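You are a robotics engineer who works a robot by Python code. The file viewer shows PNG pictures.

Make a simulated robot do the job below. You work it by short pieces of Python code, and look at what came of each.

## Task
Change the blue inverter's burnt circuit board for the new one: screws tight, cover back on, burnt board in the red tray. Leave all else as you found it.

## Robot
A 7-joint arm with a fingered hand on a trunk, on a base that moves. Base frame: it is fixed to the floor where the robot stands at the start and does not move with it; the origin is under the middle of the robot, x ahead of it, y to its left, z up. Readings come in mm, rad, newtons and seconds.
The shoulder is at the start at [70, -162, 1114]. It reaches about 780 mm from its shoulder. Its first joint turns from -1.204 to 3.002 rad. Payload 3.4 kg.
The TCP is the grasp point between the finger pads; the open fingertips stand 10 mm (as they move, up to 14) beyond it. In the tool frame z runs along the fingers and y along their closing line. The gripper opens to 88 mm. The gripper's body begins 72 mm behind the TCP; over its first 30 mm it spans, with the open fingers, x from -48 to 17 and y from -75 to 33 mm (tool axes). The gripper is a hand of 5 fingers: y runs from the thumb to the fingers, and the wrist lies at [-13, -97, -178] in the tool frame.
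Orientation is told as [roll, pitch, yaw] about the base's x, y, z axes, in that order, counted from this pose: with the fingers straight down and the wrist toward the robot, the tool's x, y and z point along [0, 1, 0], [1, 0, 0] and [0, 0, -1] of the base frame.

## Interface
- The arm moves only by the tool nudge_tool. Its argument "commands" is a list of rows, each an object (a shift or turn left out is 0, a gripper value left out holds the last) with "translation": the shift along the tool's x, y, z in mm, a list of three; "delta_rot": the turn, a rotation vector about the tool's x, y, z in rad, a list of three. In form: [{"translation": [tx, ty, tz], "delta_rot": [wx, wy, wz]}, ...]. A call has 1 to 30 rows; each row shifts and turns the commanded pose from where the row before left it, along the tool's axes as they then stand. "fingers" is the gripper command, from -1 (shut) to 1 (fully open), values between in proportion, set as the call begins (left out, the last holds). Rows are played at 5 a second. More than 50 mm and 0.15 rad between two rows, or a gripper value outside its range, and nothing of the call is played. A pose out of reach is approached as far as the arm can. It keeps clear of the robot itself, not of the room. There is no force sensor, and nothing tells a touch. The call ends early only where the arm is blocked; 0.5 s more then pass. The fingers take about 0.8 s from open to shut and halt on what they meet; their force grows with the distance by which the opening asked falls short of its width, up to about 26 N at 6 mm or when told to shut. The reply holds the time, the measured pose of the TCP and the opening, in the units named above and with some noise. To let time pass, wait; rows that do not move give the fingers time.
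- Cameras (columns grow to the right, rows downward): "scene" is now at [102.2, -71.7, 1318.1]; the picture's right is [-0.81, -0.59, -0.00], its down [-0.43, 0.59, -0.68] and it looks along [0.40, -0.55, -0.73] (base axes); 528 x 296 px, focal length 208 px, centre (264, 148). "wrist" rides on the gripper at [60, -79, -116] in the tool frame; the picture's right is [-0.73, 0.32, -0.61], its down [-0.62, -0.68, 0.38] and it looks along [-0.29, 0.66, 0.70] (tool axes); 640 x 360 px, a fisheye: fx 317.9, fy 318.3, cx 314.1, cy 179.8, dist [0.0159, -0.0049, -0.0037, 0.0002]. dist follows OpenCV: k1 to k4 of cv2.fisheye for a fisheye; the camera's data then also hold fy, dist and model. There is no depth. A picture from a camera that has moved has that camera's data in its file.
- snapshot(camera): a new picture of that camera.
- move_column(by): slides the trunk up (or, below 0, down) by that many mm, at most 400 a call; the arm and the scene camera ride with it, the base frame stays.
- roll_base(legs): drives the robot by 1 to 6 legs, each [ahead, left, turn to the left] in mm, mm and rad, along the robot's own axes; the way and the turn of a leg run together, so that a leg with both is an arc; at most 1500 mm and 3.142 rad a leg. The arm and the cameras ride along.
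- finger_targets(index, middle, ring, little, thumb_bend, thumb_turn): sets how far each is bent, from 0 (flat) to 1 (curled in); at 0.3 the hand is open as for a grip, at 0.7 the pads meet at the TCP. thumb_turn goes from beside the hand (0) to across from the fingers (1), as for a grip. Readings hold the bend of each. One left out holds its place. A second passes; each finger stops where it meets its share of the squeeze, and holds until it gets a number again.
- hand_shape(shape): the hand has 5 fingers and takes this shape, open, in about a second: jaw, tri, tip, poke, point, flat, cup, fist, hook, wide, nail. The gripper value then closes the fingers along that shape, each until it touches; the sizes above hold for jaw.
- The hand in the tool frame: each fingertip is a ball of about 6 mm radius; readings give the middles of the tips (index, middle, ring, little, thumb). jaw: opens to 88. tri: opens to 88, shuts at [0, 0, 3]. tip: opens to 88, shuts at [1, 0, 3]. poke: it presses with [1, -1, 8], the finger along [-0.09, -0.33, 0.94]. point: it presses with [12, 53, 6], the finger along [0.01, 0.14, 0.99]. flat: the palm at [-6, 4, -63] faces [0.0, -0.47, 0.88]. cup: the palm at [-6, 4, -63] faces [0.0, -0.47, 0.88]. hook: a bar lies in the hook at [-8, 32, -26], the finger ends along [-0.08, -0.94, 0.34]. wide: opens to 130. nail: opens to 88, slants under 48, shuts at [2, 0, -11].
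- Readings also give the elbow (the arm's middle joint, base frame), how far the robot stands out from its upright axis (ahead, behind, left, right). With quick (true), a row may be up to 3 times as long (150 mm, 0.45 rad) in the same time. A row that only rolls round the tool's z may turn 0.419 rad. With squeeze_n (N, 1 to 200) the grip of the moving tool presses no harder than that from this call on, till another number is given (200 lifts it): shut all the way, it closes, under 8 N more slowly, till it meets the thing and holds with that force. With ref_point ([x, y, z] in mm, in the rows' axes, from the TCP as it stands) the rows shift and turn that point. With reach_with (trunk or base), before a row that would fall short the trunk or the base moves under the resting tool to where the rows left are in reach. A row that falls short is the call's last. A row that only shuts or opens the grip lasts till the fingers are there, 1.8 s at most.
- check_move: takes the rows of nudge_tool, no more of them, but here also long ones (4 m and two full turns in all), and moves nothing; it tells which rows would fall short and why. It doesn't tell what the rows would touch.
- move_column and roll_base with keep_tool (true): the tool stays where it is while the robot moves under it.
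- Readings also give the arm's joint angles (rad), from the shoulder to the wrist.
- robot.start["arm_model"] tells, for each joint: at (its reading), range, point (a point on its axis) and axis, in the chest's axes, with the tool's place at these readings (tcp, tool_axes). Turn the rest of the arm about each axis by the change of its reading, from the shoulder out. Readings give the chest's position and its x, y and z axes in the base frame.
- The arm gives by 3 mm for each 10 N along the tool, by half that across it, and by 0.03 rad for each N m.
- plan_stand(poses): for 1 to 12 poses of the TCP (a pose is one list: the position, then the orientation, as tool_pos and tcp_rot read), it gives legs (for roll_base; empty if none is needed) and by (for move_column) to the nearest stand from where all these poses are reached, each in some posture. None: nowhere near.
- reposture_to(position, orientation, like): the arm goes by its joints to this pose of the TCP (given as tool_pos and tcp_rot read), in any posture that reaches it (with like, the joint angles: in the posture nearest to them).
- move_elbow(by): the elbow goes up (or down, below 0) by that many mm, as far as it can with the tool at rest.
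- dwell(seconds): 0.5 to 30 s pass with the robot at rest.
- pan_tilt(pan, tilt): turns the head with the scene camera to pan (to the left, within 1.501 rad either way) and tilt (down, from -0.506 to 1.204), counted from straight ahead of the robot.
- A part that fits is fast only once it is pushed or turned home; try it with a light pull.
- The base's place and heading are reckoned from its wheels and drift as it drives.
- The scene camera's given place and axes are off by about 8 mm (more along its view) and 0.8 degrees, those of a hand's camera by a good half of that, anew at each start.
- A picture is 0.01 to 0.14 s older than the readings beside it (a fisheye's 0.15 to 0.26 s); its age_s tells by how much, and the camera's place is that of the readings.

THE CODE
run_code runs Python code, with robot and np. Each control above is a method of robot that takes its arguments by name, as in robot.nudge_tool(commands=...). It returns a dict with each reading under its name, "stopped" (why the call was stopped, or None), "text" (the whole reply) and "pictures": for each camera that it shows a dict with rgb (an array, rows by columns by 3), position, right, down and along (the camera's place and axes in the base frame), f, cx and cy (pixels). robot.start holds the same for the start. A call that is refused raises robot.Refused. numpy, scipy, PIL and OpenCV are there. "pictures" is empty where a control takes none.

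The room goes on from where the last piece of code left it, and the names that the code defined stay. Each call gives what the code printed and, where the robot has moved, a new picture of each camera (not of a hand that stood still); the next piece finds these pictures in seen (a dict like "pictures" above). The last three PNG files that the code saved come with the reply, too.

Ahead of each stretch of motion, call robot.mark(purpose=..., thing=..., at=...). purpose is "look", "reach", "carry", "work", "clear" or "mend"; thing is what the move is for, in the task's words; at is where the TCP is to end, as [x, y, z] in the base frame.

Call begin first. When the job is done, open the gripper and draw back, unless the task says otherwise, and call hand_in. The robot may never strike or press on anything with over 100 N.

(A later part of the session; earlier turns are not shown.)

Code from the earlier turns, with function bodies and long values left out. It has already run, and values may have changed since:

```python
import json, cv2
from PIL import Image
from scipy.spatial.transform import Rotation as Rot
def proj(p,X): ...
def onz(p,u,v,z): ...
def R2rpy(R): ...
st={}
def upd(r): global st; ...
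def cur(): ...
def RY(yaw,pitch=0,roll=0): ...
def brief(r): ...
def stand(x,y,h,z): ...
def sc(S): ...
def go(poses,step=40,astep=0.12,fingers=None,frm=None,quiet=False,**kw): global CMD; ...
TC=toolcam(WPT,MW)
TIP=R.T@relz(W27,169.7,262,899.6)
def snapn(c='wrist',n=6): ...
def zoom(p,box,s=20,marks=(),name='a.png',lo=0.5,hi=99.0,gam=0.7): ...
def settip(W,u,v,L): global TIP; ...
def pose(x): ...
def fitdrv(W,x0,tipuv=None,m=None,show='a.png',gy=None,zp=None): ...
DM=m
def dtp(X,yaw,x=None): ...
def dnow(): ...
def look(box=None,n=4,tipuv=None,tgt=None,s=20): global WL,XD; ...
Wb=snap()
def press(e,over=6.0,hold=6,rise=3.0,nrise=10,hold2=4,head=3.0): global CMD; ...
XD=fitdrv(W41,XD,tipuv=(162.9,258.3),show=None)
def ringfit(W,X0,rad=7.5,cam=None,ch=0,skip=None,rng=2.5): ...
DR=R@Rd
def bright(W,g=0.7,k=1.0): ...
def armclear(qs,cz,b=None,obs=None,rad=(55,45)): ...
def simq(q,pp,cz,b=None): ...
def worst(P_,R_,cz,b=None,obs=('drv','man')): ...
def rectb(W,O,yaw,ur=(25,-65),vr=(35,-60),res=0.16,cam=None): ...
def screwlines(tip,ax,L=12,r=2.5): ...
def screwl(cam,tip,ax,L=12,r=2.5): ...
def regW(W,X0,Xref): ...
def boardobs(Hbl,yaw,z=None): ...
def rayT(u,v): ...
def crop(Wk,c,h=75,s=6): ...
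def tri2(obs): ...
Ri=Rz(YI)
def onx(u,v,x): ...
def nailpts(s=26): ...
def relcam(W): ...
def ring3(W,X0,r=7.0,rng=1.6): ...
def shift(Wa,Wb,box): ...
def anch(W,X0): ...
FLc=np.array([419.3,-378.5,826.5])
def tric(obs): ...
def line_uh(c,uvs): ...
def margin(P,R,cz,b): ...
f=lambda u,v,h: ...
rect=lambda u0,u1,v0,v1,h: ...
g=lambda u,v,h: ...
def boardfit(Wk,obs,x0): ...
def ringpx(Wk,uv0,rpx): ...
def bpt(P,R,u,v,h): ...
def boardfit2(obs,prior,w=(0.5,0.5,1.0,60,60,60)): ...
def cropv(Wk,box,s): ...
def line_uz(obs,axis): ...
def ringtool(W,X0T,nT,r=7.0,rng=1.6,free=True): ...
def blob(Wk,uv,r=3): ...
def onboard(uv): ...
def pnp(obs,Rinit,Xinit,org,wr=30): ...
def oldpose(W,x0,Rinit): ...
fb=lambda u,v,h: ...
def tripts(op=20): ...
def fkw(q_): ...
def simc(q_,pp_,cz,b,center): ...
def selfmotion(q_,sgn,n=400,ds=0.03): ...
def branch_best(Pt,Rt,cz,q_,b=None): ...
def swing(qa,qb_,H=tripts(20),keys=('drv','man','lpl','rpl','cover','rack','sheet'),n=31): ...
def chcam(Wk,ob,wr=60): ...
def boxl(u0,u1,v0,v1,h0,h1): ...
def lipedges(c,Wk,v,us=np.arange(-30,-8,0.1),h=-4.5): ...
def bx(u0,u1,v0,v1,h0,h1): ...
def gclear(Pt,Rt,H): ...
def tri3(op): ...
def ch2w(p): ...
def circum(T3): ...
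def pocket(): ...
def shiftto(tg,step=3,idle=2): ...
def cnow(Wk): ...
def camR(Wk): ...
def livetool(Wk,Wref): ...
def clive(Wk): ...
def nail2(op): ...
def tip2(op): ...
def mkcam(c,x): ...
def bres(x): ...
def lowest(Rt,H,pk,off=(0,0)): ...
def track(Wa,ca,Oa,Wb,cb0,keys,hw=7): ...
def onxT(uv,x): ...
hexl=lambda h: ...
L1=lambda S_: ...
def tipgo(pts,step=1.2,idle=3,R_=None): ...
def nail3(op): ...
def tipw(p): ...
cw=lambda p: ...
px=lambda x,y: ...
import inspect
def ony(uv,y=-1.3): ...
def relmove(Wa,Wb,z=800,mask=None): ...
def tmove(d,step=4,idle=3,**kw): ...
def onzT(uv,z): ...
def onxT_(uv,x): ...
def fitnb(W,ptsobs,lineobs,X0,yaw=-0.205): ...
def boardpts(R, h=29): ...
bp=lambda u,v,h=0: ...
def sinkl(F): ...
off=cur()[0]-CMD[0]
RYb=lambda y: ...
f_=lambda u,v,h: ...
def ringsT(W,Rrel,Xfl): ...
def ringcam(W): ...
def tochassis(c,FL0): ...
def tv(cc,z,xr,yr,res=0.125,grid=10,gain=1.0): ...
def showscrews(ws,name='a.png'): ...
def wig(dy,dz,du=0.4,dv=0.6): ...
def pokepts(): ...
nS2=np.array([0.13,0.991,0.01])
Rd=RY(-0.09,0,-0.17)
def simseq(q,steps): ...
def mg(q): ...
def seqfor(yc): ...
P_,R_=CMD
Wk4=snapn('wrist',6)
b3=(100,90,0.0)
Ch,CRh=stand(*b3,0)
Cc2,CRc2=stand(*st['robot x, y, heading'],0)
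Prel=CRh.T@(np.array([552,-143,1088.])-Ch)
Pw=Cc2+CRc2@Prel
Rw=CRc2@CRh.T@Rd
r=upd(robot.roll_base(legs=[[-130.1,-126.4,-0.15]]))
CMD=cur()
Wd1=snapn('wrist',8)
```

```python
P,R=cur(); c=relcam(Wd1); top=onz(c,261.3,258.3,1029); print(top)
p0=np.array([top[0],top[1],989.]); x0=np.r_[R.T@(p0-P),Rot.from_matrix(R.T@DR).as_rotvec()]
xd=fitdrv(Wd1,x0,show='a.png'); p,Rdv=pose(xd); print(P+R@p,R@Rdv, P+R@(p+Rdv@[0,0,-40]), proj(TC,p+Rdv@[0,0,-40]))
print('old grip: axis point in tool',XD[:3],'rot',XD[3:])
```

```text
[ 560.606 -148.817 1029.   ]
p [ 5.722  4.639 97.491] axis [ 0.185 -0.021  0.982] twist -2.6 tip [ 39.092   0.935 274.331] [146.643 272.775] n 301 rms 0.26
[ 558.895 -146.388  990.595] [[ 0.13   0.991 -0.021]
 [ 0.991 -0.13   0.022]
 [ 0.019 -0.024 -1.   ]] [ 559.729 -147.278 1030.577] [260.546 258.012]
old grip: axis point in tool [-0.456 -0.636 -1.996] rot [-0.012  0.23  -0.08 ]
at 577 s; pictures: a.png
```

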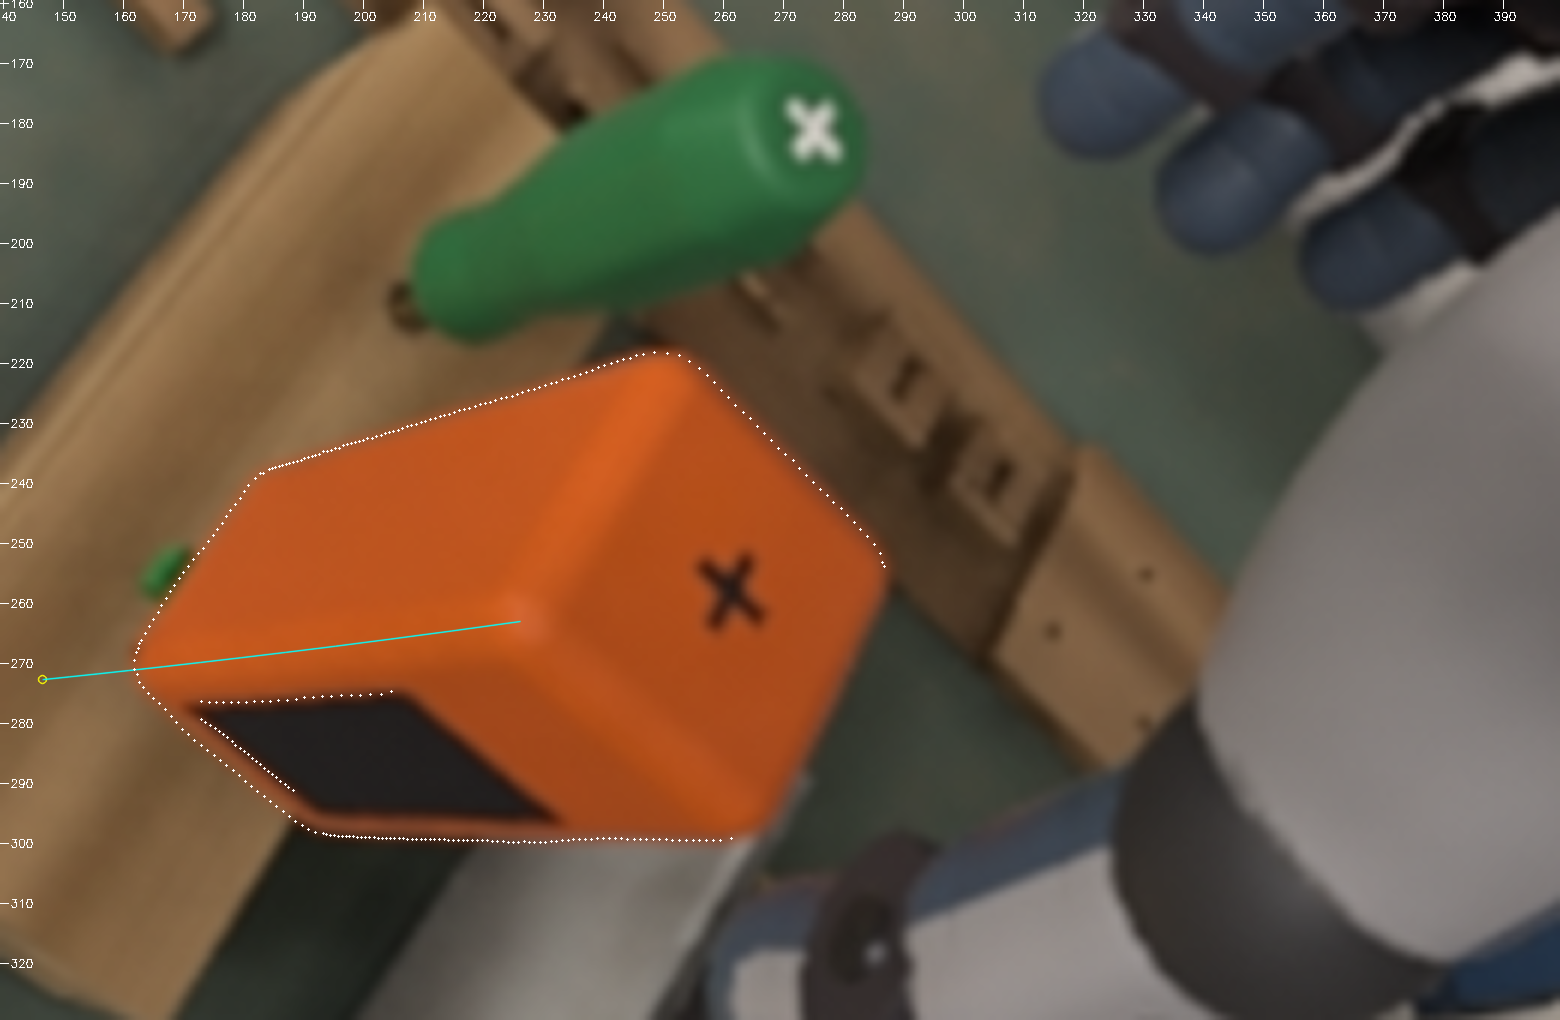

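```python
Ap=P+R@p; Rdw=R@Rdv
Rg=Rdw@Rot.from_rotvec([0.0,0.2,-0.05]).as_matrix().T; Pg=Ap-Rg@np.array([-0.3,-0.6,-2.3]); print(Pg,R2rpy(Rg))
r=go([(Pg+[0,0,62],Rg,20),(Pg,Rg,16),(Pg,Rg),(Pg,Rg),(Pg,Rg)])
Wd2=snapn('wrist',6); P,R=cur(); print(st['fingertips'],st['bend'])
x0=np.r_[R.T@(Ap-P),Rot.from_matrix(R.T@Rdw).as_rotvec()]; print(x0)
xd=fitdrv(Wd2,x0,show='a.png')
```

```text
[ 559.419 -146.606  988.267] [-0.182  0.02  -0.18 ]
stop None t 579.4 pos [558.0, -147.0, 989.3] rot [-0.178, 0.021, -0.181] w 66.3 q [1.295, 0.96, -1.974, 1.986, 0.426, -1.201, 1.599] elb [356.3, -306.9, 1303.9]
[[7.2, 40.2, 2.6], [-7.4, 40.1, 3.7], [-22.8, 43.9, 1.0], [-34.9, 41.9, -13.1], [-0.2, -41.3, 1.9]] [0.39, 0.39, 0.36, 0.38, 0.39, 0.98]
[ 0.519  0.742 -1.425 -0.001  0.196 -0.051]
p [ 0.428  0.155 -0.265] axis [0.194 0.005 0.981] twist 3.1 tip [ 35.299   1.016 176.323] [166.298 261.376] n 206 rms 0.12
at 579 s; pictures: scene, wrist, a.png
```

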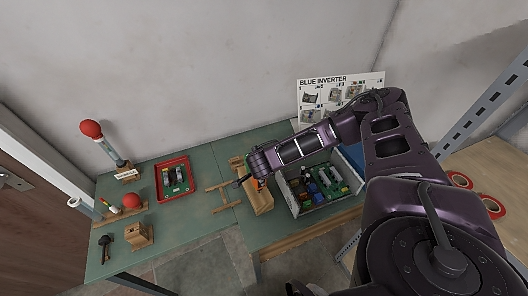

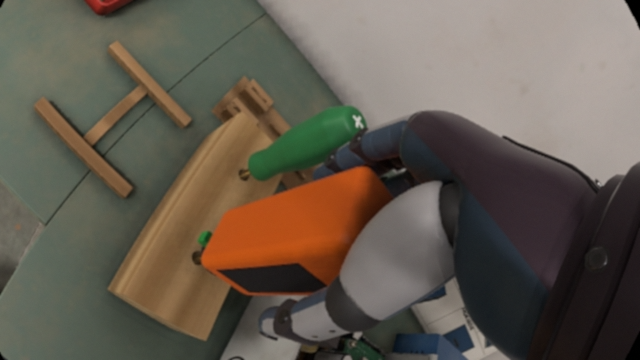

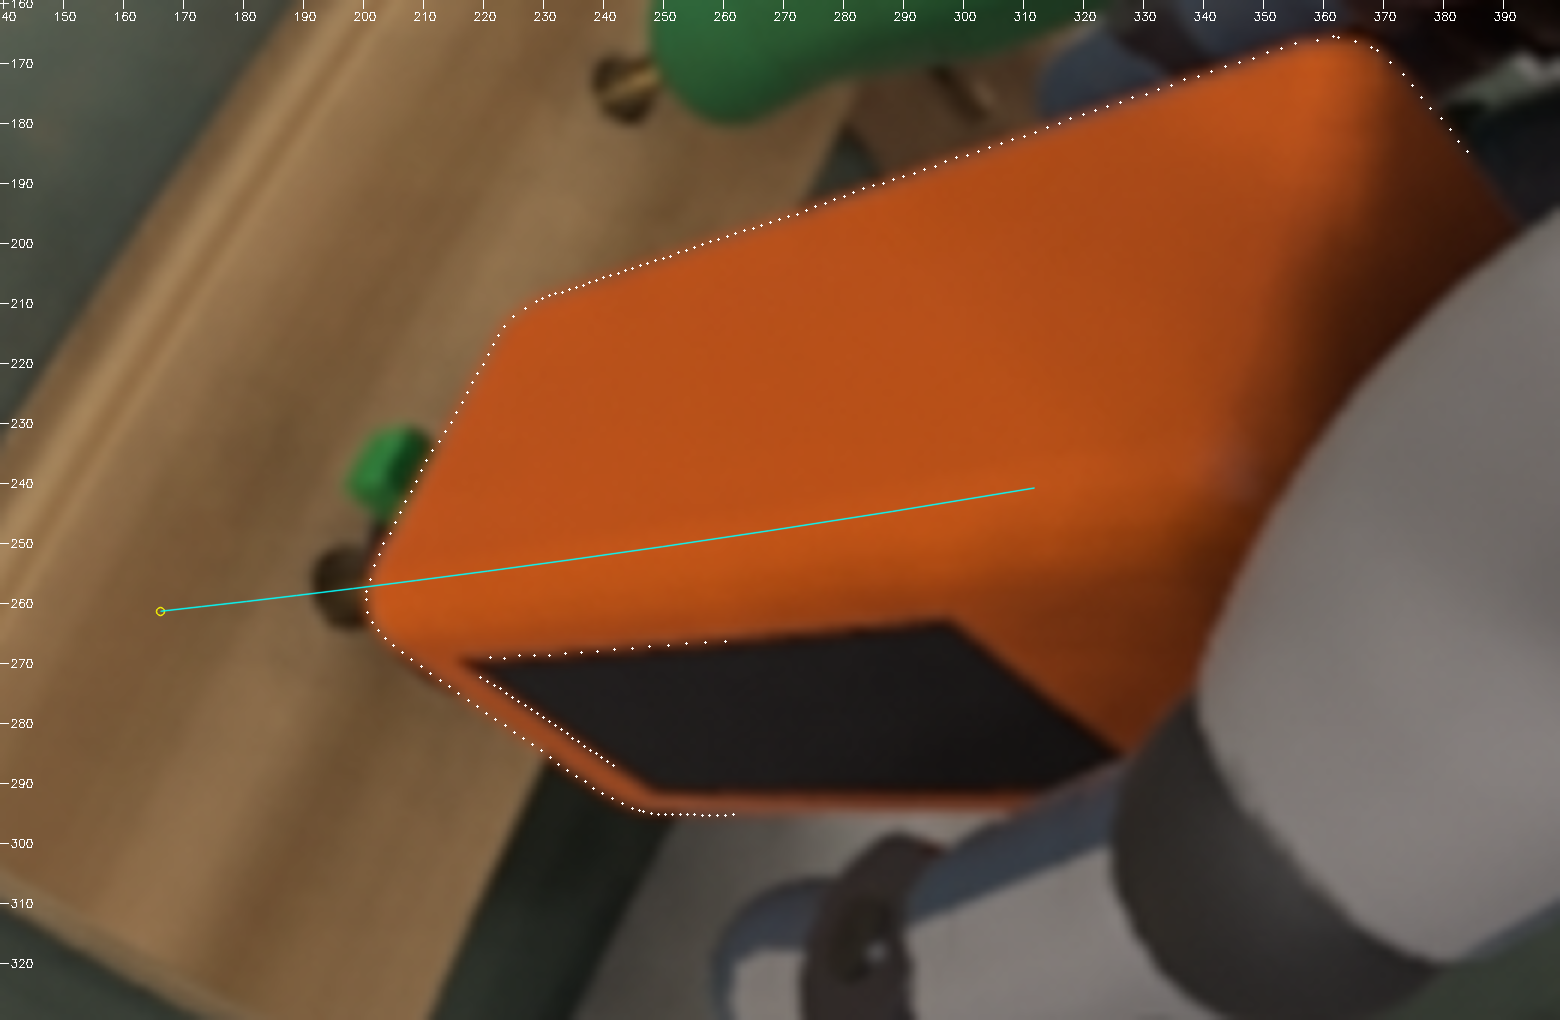

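```python
P_,R_=CMD
r=go([(P_+[0.3,0.2,-1.5],R_)],quiet=True)
r=upd(robot.finger_targets(index=0.75,middle=0.75,thumb_bend=0.75)); r=upd(robot.dwell(seconds=0.5)); brief(r); print(r['fingertips'],r['bend'])
Wd3=snapn('wrist',6); XD_old=XD.copy(); XD=fitdrv(Wd3,xd,show='a.png'); print(XD,XD_old)
HOLE=onz(relcam(Wd2),198,257.3,870); print(HOLE, dnow())
```

```text
stop None t 581.8 pos [557.5, -148.5, 989.0] rot [-0.177, 0.025, -0.18] w 33.9 q [1.295, 0.958, -1.974, 1.981, 0.429, -1.194, 1.595] elb [356.6, -308.5, 1300.9]
[[8.0, 25.1, 3.6], [-10.7, 27.4, 3.8], [-22.8, 43.9, 1.0], [-35.8, 42.0, -12.3], [2.2, -22.9, 5.2]] [0.52, 0.51, 0.36, 0.38, 0.37, 0.99]
p [ 0.495 -1.721 -1.013] axis [0.192 0.023 0.981] twist 2.5 tip [ 35.069   2.434 175.586] [167.474 260.162] n 205 rms 0.12
[ 0.495 -1.721 -1.013 -0.028  0.193 -0.047] [-0.456 -0.636 -1.996 -0.012  0.23  -0.08 ]
[ 558.182 -146.05   870.   ] (array([ 556.136, -144.588,  809.977]), array([[ 0.131,  0.991,  0.001],
       [ 0.991, -0.131,  0.016],
       [ 0.016, -0.001, -1.   ]]))
at 584 s; pictures: scene, wrist, a.png
```

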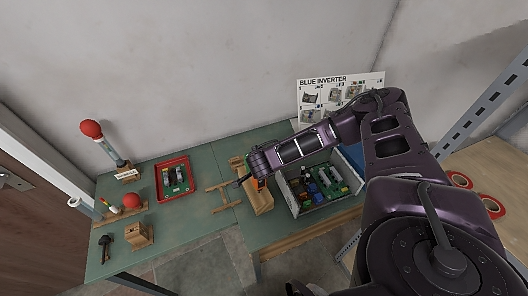

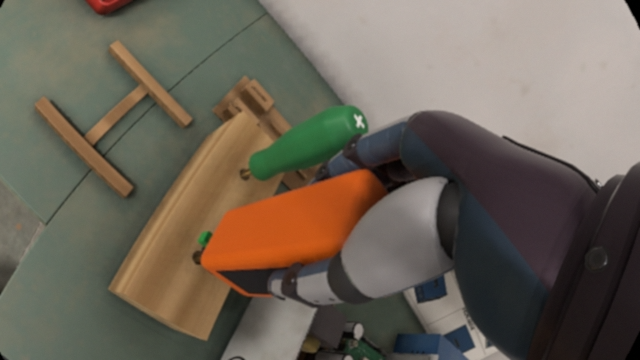

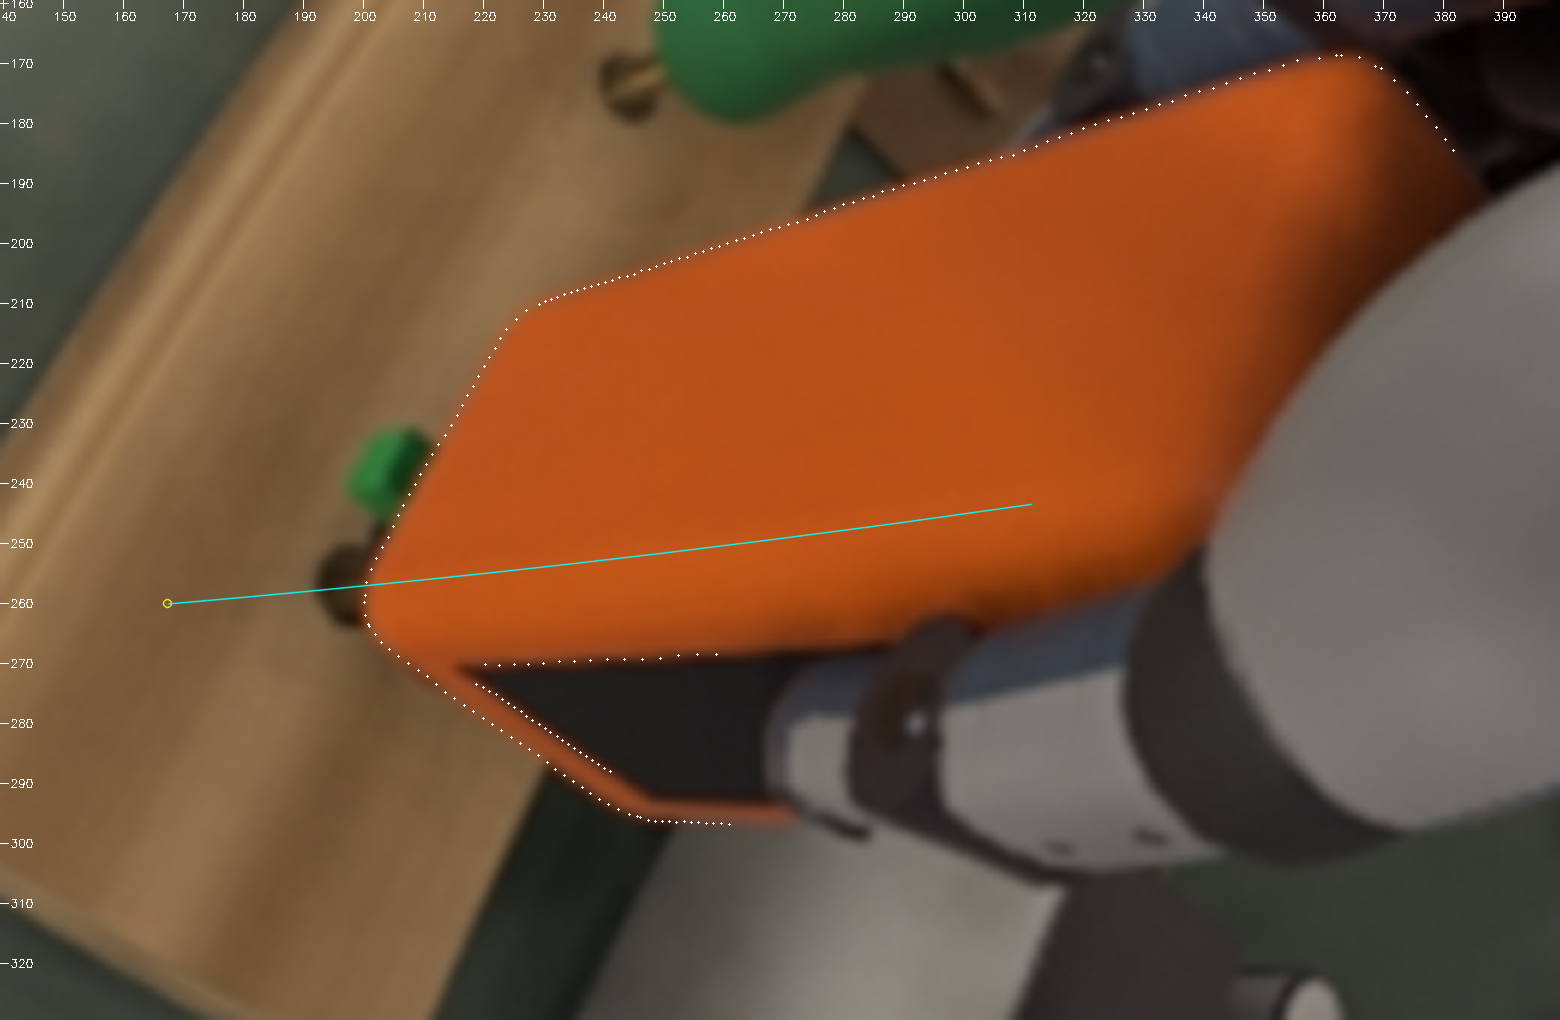

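```python
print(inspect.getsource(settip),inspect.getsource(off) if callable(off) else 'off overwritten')
robot.mark(purpose='carry', thing='power driver to the board screws', at=[553,-440,1012])
PDRV=(CMD[0].copy(),CMD[1].copy()); PDRV_read=cur()
P_,R_=CMD
r=go([(P_+[0.3,0,25],R_,12),(P_+[1,0,122],R_,25)]+[(P_+[1,0,122],R_)]*3)
WL=look(n=8)
```

```text
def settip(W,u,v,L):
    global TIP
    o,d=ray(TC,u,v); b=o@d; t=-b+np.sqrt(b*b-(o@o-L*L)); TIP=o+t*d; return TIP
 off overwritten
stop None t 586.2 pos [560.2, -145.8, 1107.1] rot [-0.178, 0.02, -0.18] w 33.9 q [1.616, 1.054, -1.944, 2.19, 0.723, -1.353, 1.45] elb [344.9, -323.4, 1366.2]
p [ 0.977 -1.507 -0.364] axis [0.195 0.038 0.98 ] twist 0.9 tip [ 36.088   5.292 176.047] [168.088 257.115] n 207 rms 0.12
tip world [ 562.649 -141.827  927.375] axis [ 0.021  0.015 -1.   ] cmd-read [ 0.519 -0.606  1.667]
at 586 s; pictures: scene, wrist, a.png
```

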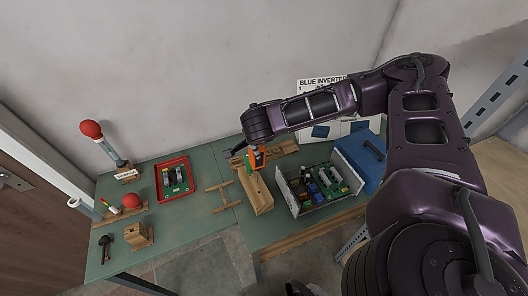

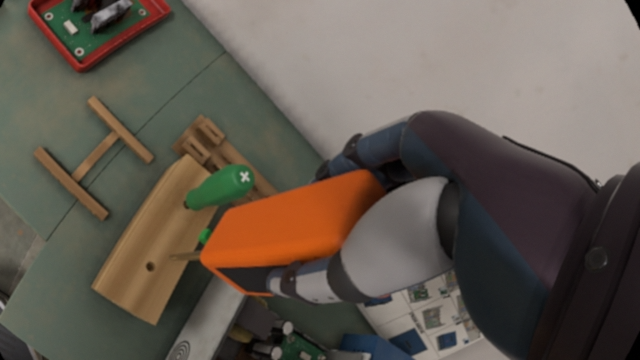

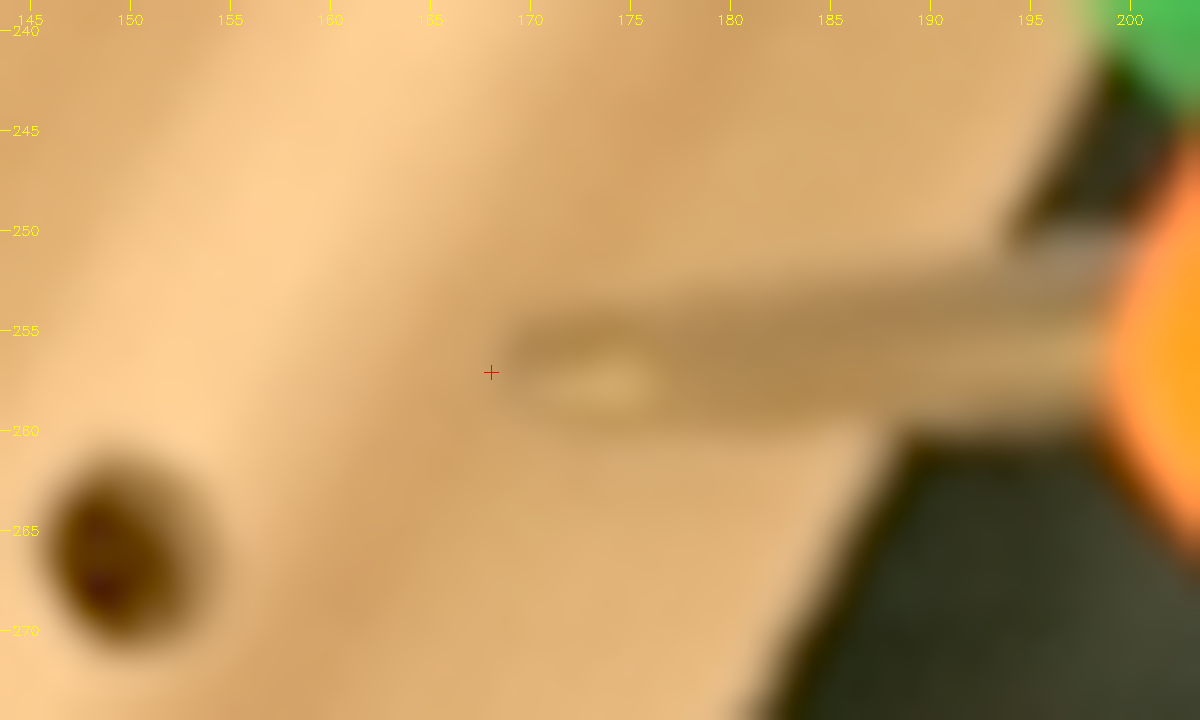

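```python
def off_(W,u,v,zt):
    P,R=W['tcp']; return onz(relcam(W),u,v,zt)-(P+R@TIP)
SCR={'FL':np.array([419.3,-378.5,826.5]),'BL':FLc+Ri@[136,0,0],'BR':FLc+Ri@[136,-81,0]}
YD=-0.15
X=SCR['BL']
a=dtp([556,-300,930],YD); b_=dtp([X[0],X[1],905],YD); d_=dtp([X[0],X[1],846],YD)
r=go([a,b_,d_+(20,),d_,d_,d_],step=35)
WL=look(n=10,tgt=X+[0,0,6.7])
Image.fromarray(bright(WL,0.6)['rgb']).resize((1600,900),Image.LANCZOS).save('b.png')
```

```text
stop None t 589.3 pos [553.5, -407.2, 1028.4] rot [-0.194, 0.034, -0.174] w 33.7 q [1.508, 1.405, -2.075, 1.548, 0.892, -0.555, 0.759] elb [246.2, -366.8, 1349.4]
p [ 1.166 -1.303 -0.083] axis [0.204 0.038 0.978] twist -0.0 tip [ 37.967   5.45  175.985] [166.544 255.747] n 206 rms 0.12
tip world [ 553.414 -403.806  848.315] axis [ 0.006  0.011 -1.   ] cmd-read [ 0.652  1.742 -2.623]
at 589 s; pictures: scene, wrist, a.png, b.png
```

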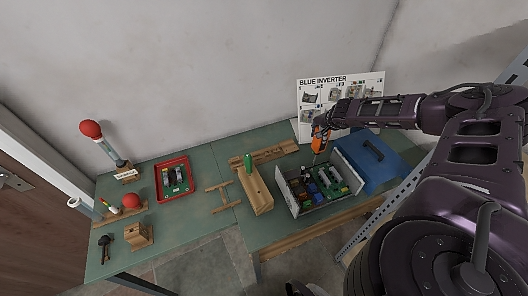

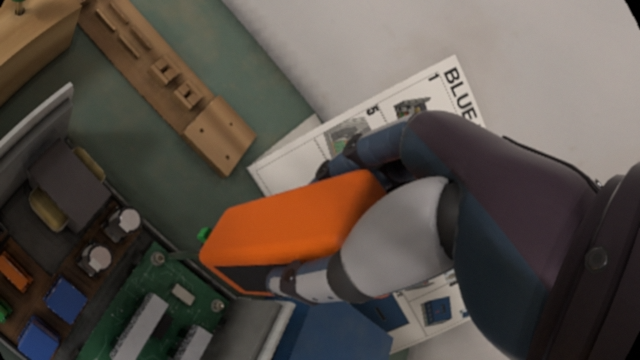

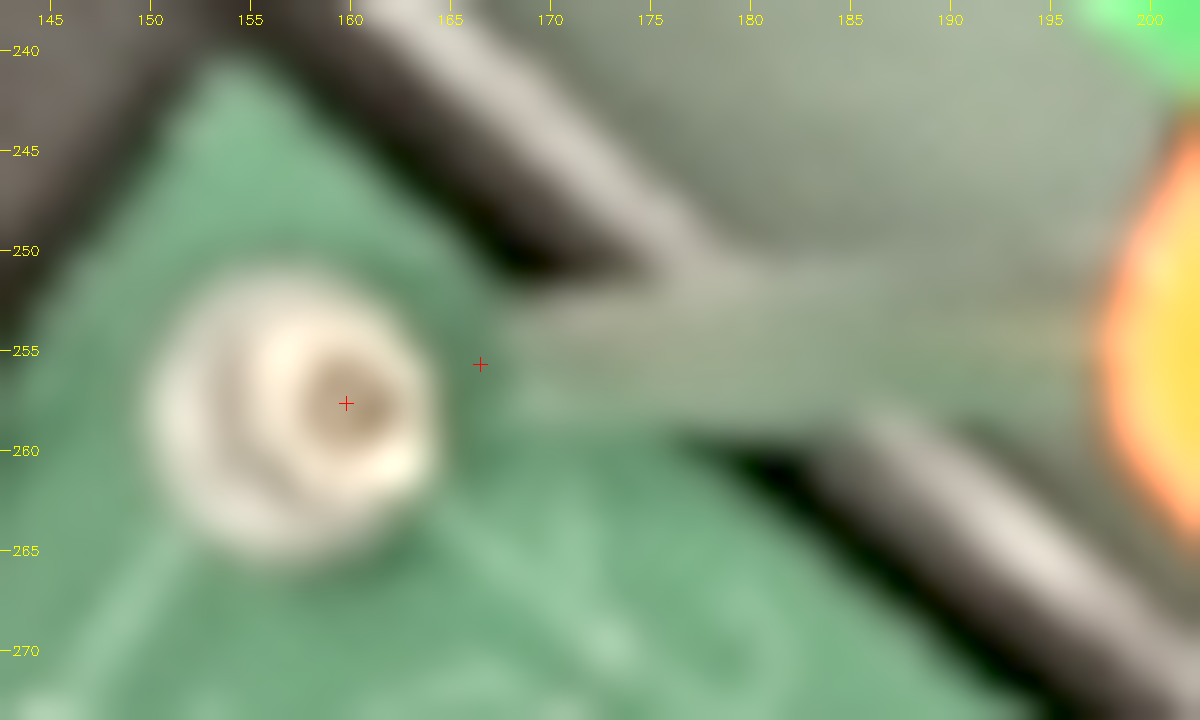

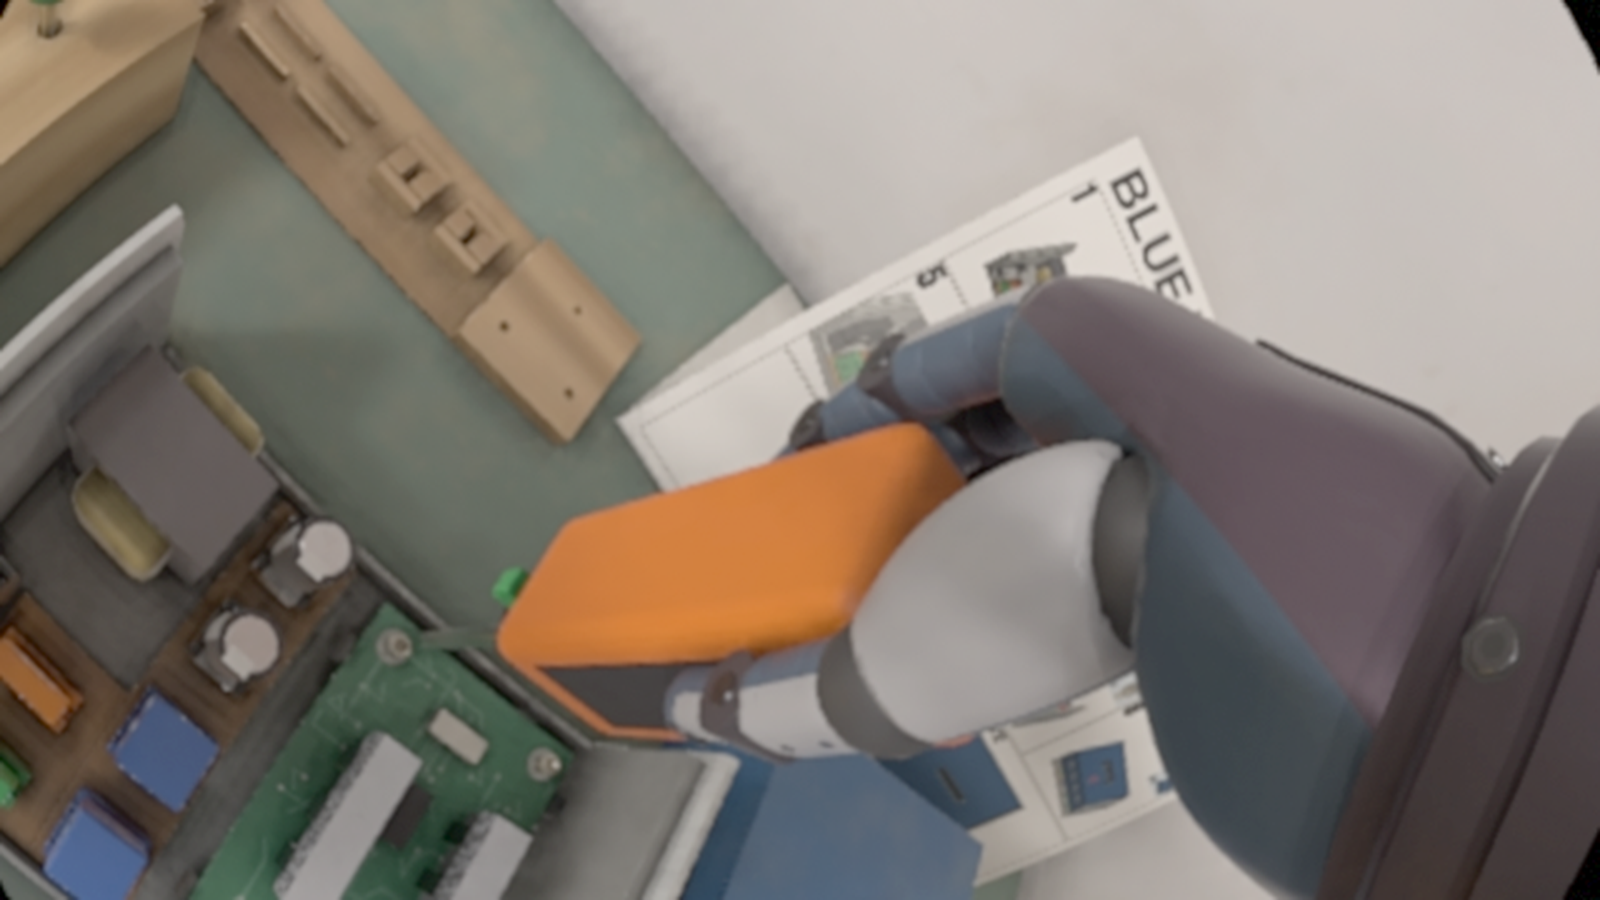

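```python
def drvoff(W,uv,zt=833.2):
    P,R=W['tcp']; p,Rd=pose(XD); t=P+R@(p+Rd@[0,0,DM['tip']]); X=onz(relcam(W),uv[0],uv[1],zt); return X-t,X,R@Rd[:,2]
e,X,ax=drvoff(WL,(160,257.6)); print(e,X,ax)
robot.mark(purpose='work', thing='back-left board screw', at=[553,-407,1004])
def recenter(e,ax,dz):
    """shift by e sideways, by dz in height, and stand the driver upright about its tip"""
    P_,R_=CMD; p,Rd=pose(XD); tipc=P_+R_@(p+Rd@[0,0,DM['tip']])
    w=np.cross(ax,[0,0,-1.]); Rn=Rot.from_rotvec(w).as_matrix()@R_
    Pn=tipc+[e[0],e[1],dz]-Rn@(p+Rd@[0,0,DM['tip']])
    return go([(Pn,Rn,5),(Pn,Rn),(Pn,Rn),(Pn,Rn)])
r=recenter(e,ax,e[2]+5)
WL=look(n=10,s=24,box=(148,242,196,272))
```

```text
[ -1.714   0.481 -15.115] [ 551.7   -403.325  833.2  ] [ 0.006  0.011 -1.   ]
stop None t 590.6 pos [553.7, -406.2, 1015.5] rot [-0.209, 0.041, -0.174] w 33.7 q [1.475, 1.382, -2.077, 1.536, 0.848, -0.55, 0.81] elb [251.7, -372.1, 1346.4]
p [ 1.265 -1.467 -0.286] axis [0.203 0.041 0.978] twist -0.1 tip [ 37.728   5.879 175.829] [167.033 255.504] n 206 rms 0.11
tip world [ 552.299 -405.522  835.579] axis [-0.001 -0.005 -1.   ] cmd-read [-0.262  3.248  0.177]
at 591 s; pictures: scene, wrist, a.png
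```

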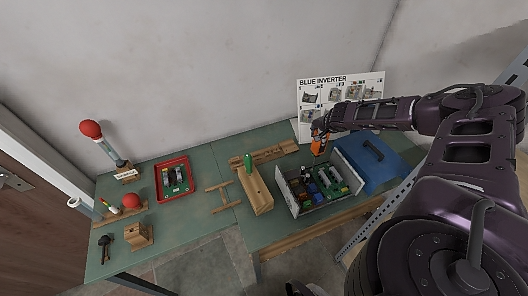

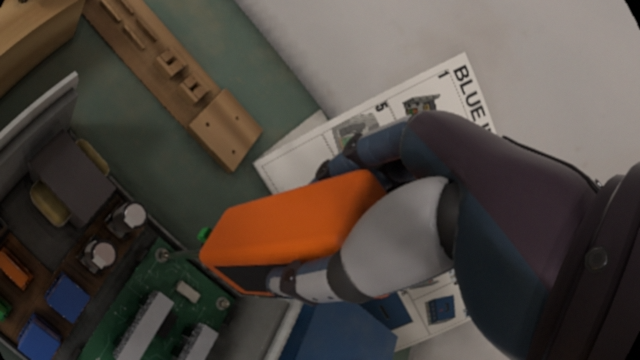

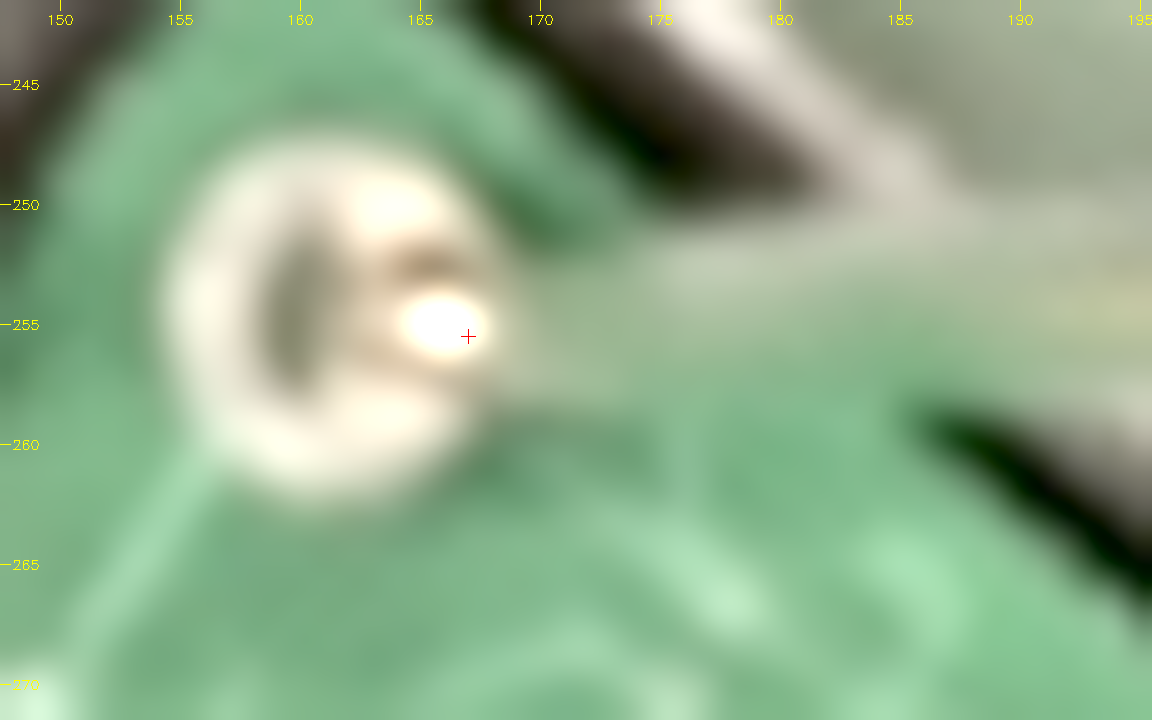

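```python
e1,X1,ax=drvoff(WL,(161.3,254.7),826.0); e2,X2,_=drvoff(WL,(164.7,254.2),832.7); print(e1,e2)
e=np.r_[(e1[:2]+e2[:2])/2, 827-836.3]
Wpre=WL
r=press(e,over=6.0,hold=3,rise=-3.0,nrise=6,hold2=8,head=6.0)
print(r['text'][:200])
WL=look(n=8,s=24,box=(148,242,196,272))
```

```text
[-0.218  2.352 -9.579] [ 0.535  1.646 -2.879]
stop None t 594.9 pos [554.9, -400.6, 1011.4] rot [-0.209, 0.033, -0.172] w 33.7 q [1.445, 1.365, -2.07, 1.525, 0.808, -0.534, 0.859] elb [257.5, -364.9, 1341.5]
cmd [ 553.597 -400.953 1003.377] contact z 1012.377155985738 [[7.5, 25.9, 3.1], [-10.8, 26.1, 2.7], [-22.8, 43.9, 1.0], [-35.8, 42.0, -12.3], [2.7, -22.8, 5.8]]
time_s: 594.9
tool_pos: [554.9, -400.6, 1011.4]
tcp_rot: [-0.209, 0.033, -0.172]
width: 33.7
shape: fingers
bend: [0.52, 0.51, 0.36, 0.38, 0.37, 0.99]
fingertips: [[7.5, 25.9, 3.1], [-10.8, 26.1, 2.7]
p [ 0.152 -1.749 -2.018] axis [0.179 0.033 0.983] twist 1.6 tip [ 32.384   4.261 174.97 ] [171.021 260.204] n 203 rms 0.11
tip world [ 552.522 -404.88   833.474] axis [-0.005 -0.028 -1.   ] cmd-read [-1.303 -0.353 -8.023]
at 597 s; pictures: scene, wrist, a.png
```

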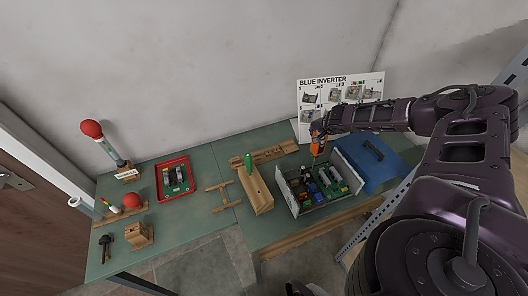

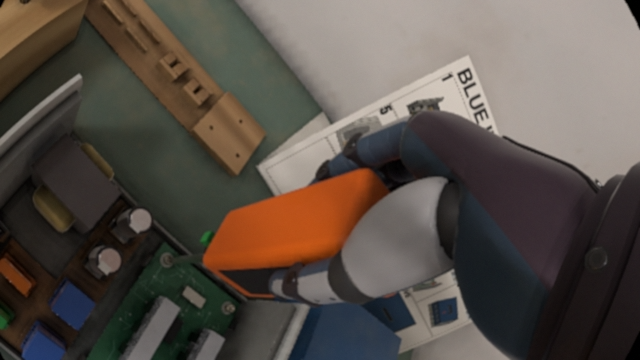

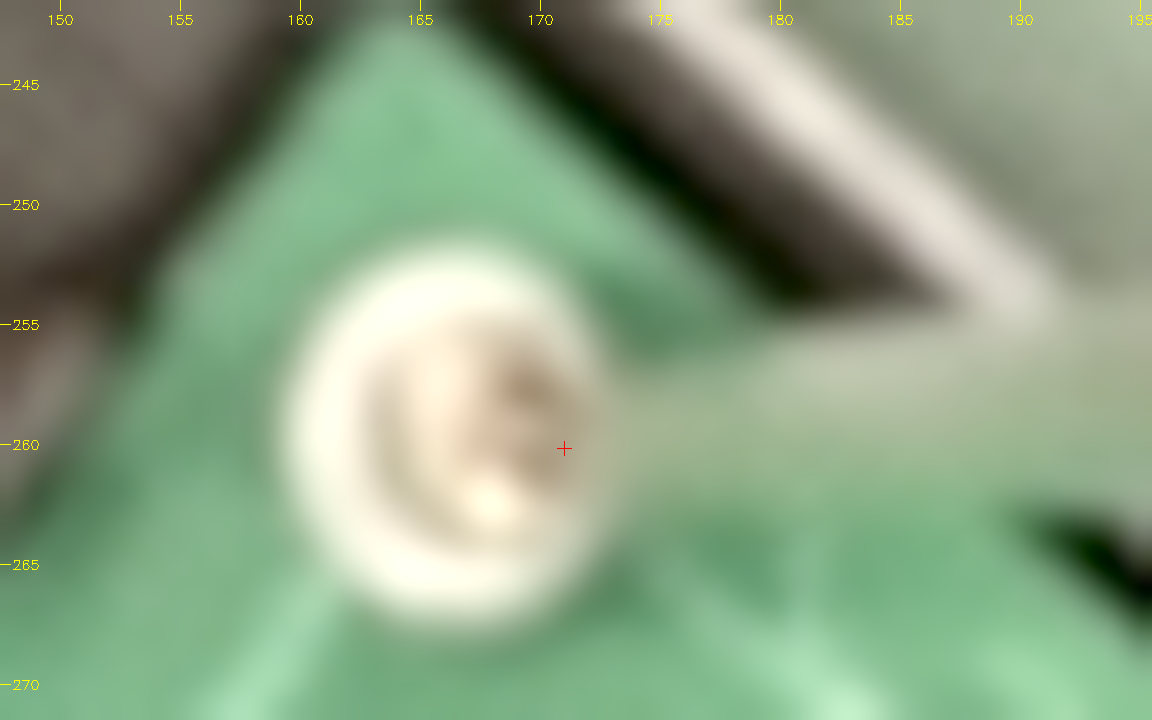

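```python
names=[k for k in globals() if k.startswith('W') and isinstance(globals()[k],dict) and 'tcp' in globals()[k] and 998<globals()[k]['tcp'][0][2]<1030 and globals()[k]['tcp'][0][1]<-340]
ims=[]
for n in names[:24]:
    w=globals()[n]; im=zoom(w,(148,238,188,278),s=8,name=None); cv2.putText(im,n+' %.1f'%w['tcp'][0][2],(5,312),0,0.7,(255,0,255),2); ims.append(im); print(n,w['tcp'][0].round(1))
while len(ims)%6: ims.append(ims[-1]*0)
Image.fromarray(np.vstack([np.hstack(ims[i:i+6]) for i in range(0,len(ims),6)])).save('a.png')
```

```text
Wc [ 548.2 -403.1 1010.1]
WL [ 554.9 -400.6 1011.4]
Wa [ 540.  -481.1 1009.9]
Wb [ 548.2 -403.1 1010.1]
W53 [ 547.4 -399.4 1024.2]
Wpre [ 553.7 -406.2 1015.5]
at 597 s; pictures: a.png
```

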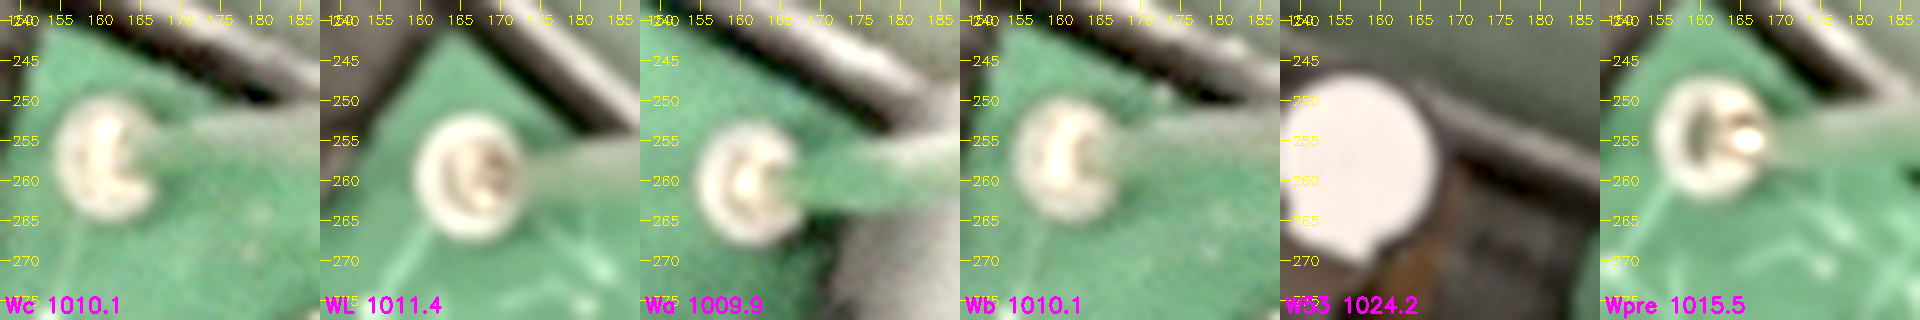

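```python
Wx=snapn('wrist',30); XD=fitdrv(Wx,XD,show=None)
print(drvoff(Wx,(166.4,259.6),826.5))
a=zoom(Wx,(152,246,188,274),s=24,name=None,gam=1); b_=zoom(Wb,(147,243,183,271),s=24,name=None,gam=1); Image.fromarray(np.hstack([a,b_])).save('a.png')
S=snapn('scene',10); uv=proj(sc(S),SCR['BL']); zoom(S,(int(uv[0])-35,int(uv[1])-70,int(uv[0])+45,int(uv[1])+20),s=10,name='b.png',marks=[uv])
print(Wx['position'],relcam(Wx)['position'],Wpre['position'],relcam(Wpre)['position'])
```

```text
p [ 0.144 -1.742 -2.041] axis [0.179 0.033 0.983] twist 1.6 tip [ 32.3     4.251 174.962] [171.091 260.265] n 203 rms 0.12
(array([-0.286,  2.048, -7.   ]), array([ 552.213, -402.909,  826.5  ]), array([-0.005, -0.029, -1.   ]))
[ 495.8 -306.8 1113.5] [ 496.506 -306.274 1113.342] [ 495.5 -311.2 1120.7] [ 496.3   -311.899 1118.028]
at 612 s; pictures: a.png, b.png
```

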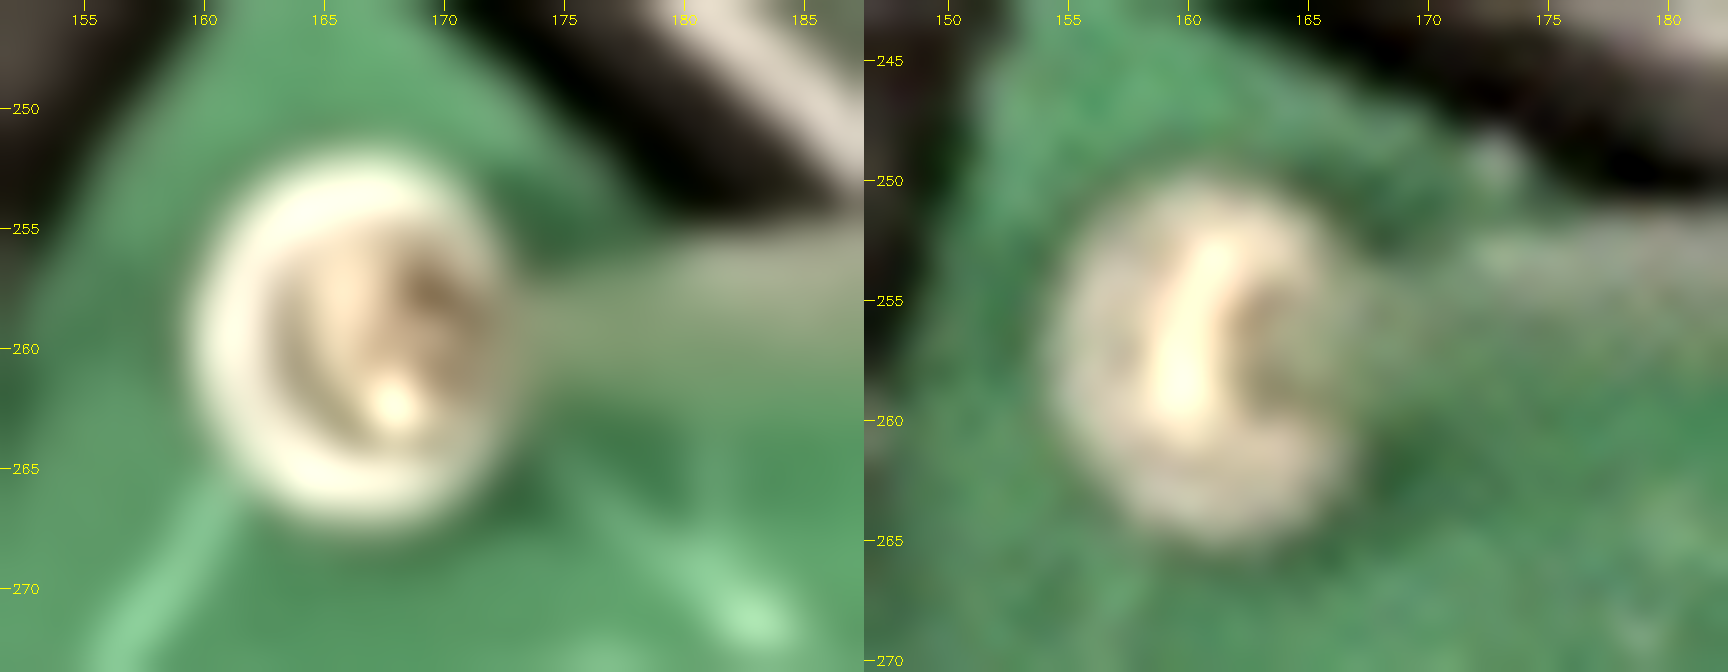

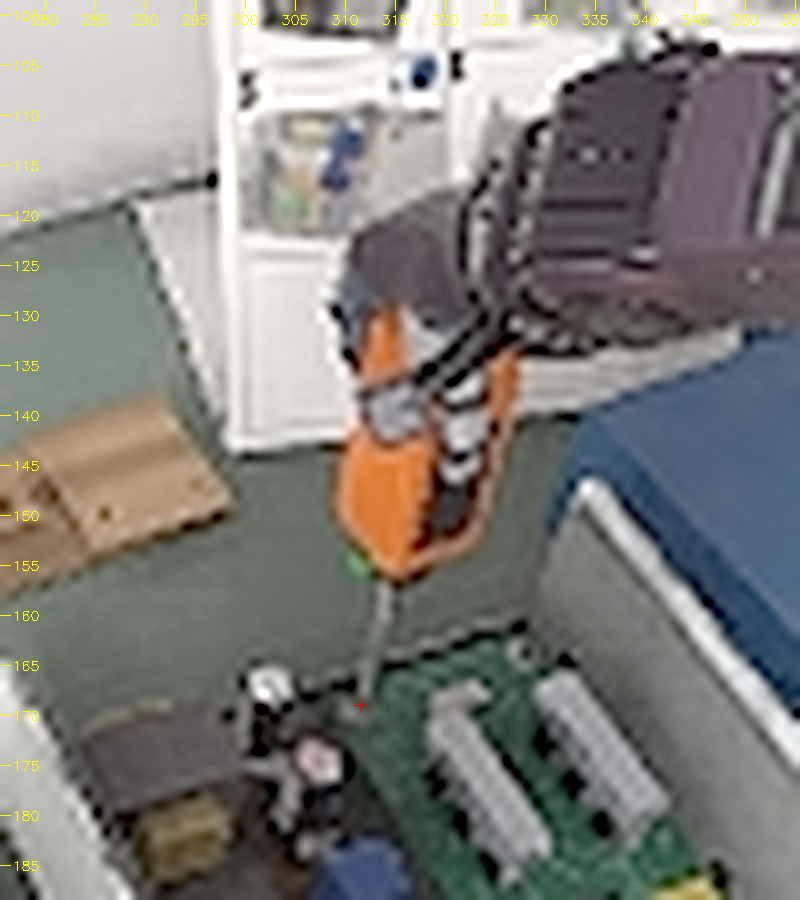

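```python
robot.mark(purpose='mend', thing='back-left board screw (bit missed the recess)', at=[553,-402,1017])
P_,R_=CMD
P1=P_+[0,0,14]
r=go([(P1,R_,5),(P1,R_),(P1,R_),(P1,R_)])
WL=look(n=10,s=24,box=(148,242,196,272)); print(WL['position'],relcam(WL)['position'])
print(ringfit(WL,SCR['BL'],7.0,cam=relcam(WL),rng=3))
```

```text
stop None t 613.7 pos [553.5, -401.6, 1017.2] rot [-0.211, 0.042, -0.176] w 34.0 q [1.468, 1.386, -2.061, 1.552, 0.841, -0.565, 0.815] elb [249.3, -370.9, 1348.1]
p [ 0.99  -1.818 -0.934] axis [0.201 0.037 0.979] twist 0.1 tip [ 37.175   4.841 175.265] [167.059 256.648] n 206 rms 0.12
tip world [ 550.793 -401.481  837.991] axis [-0.006 -0.007 -1.   ] cmd-read [0.097 0.647 0.177]
[ 496.3 -307.7 1121.9] [ 496.418 -307.005 1119.635]
(array([ 551.704, -402.596,  826.5  ]), np.float64(7.039113358643045), array([164.13 , 256.509]), np.float64(0.07025271618098561), 43)
at 614 s; pictures: scene, wrist, a.png
```

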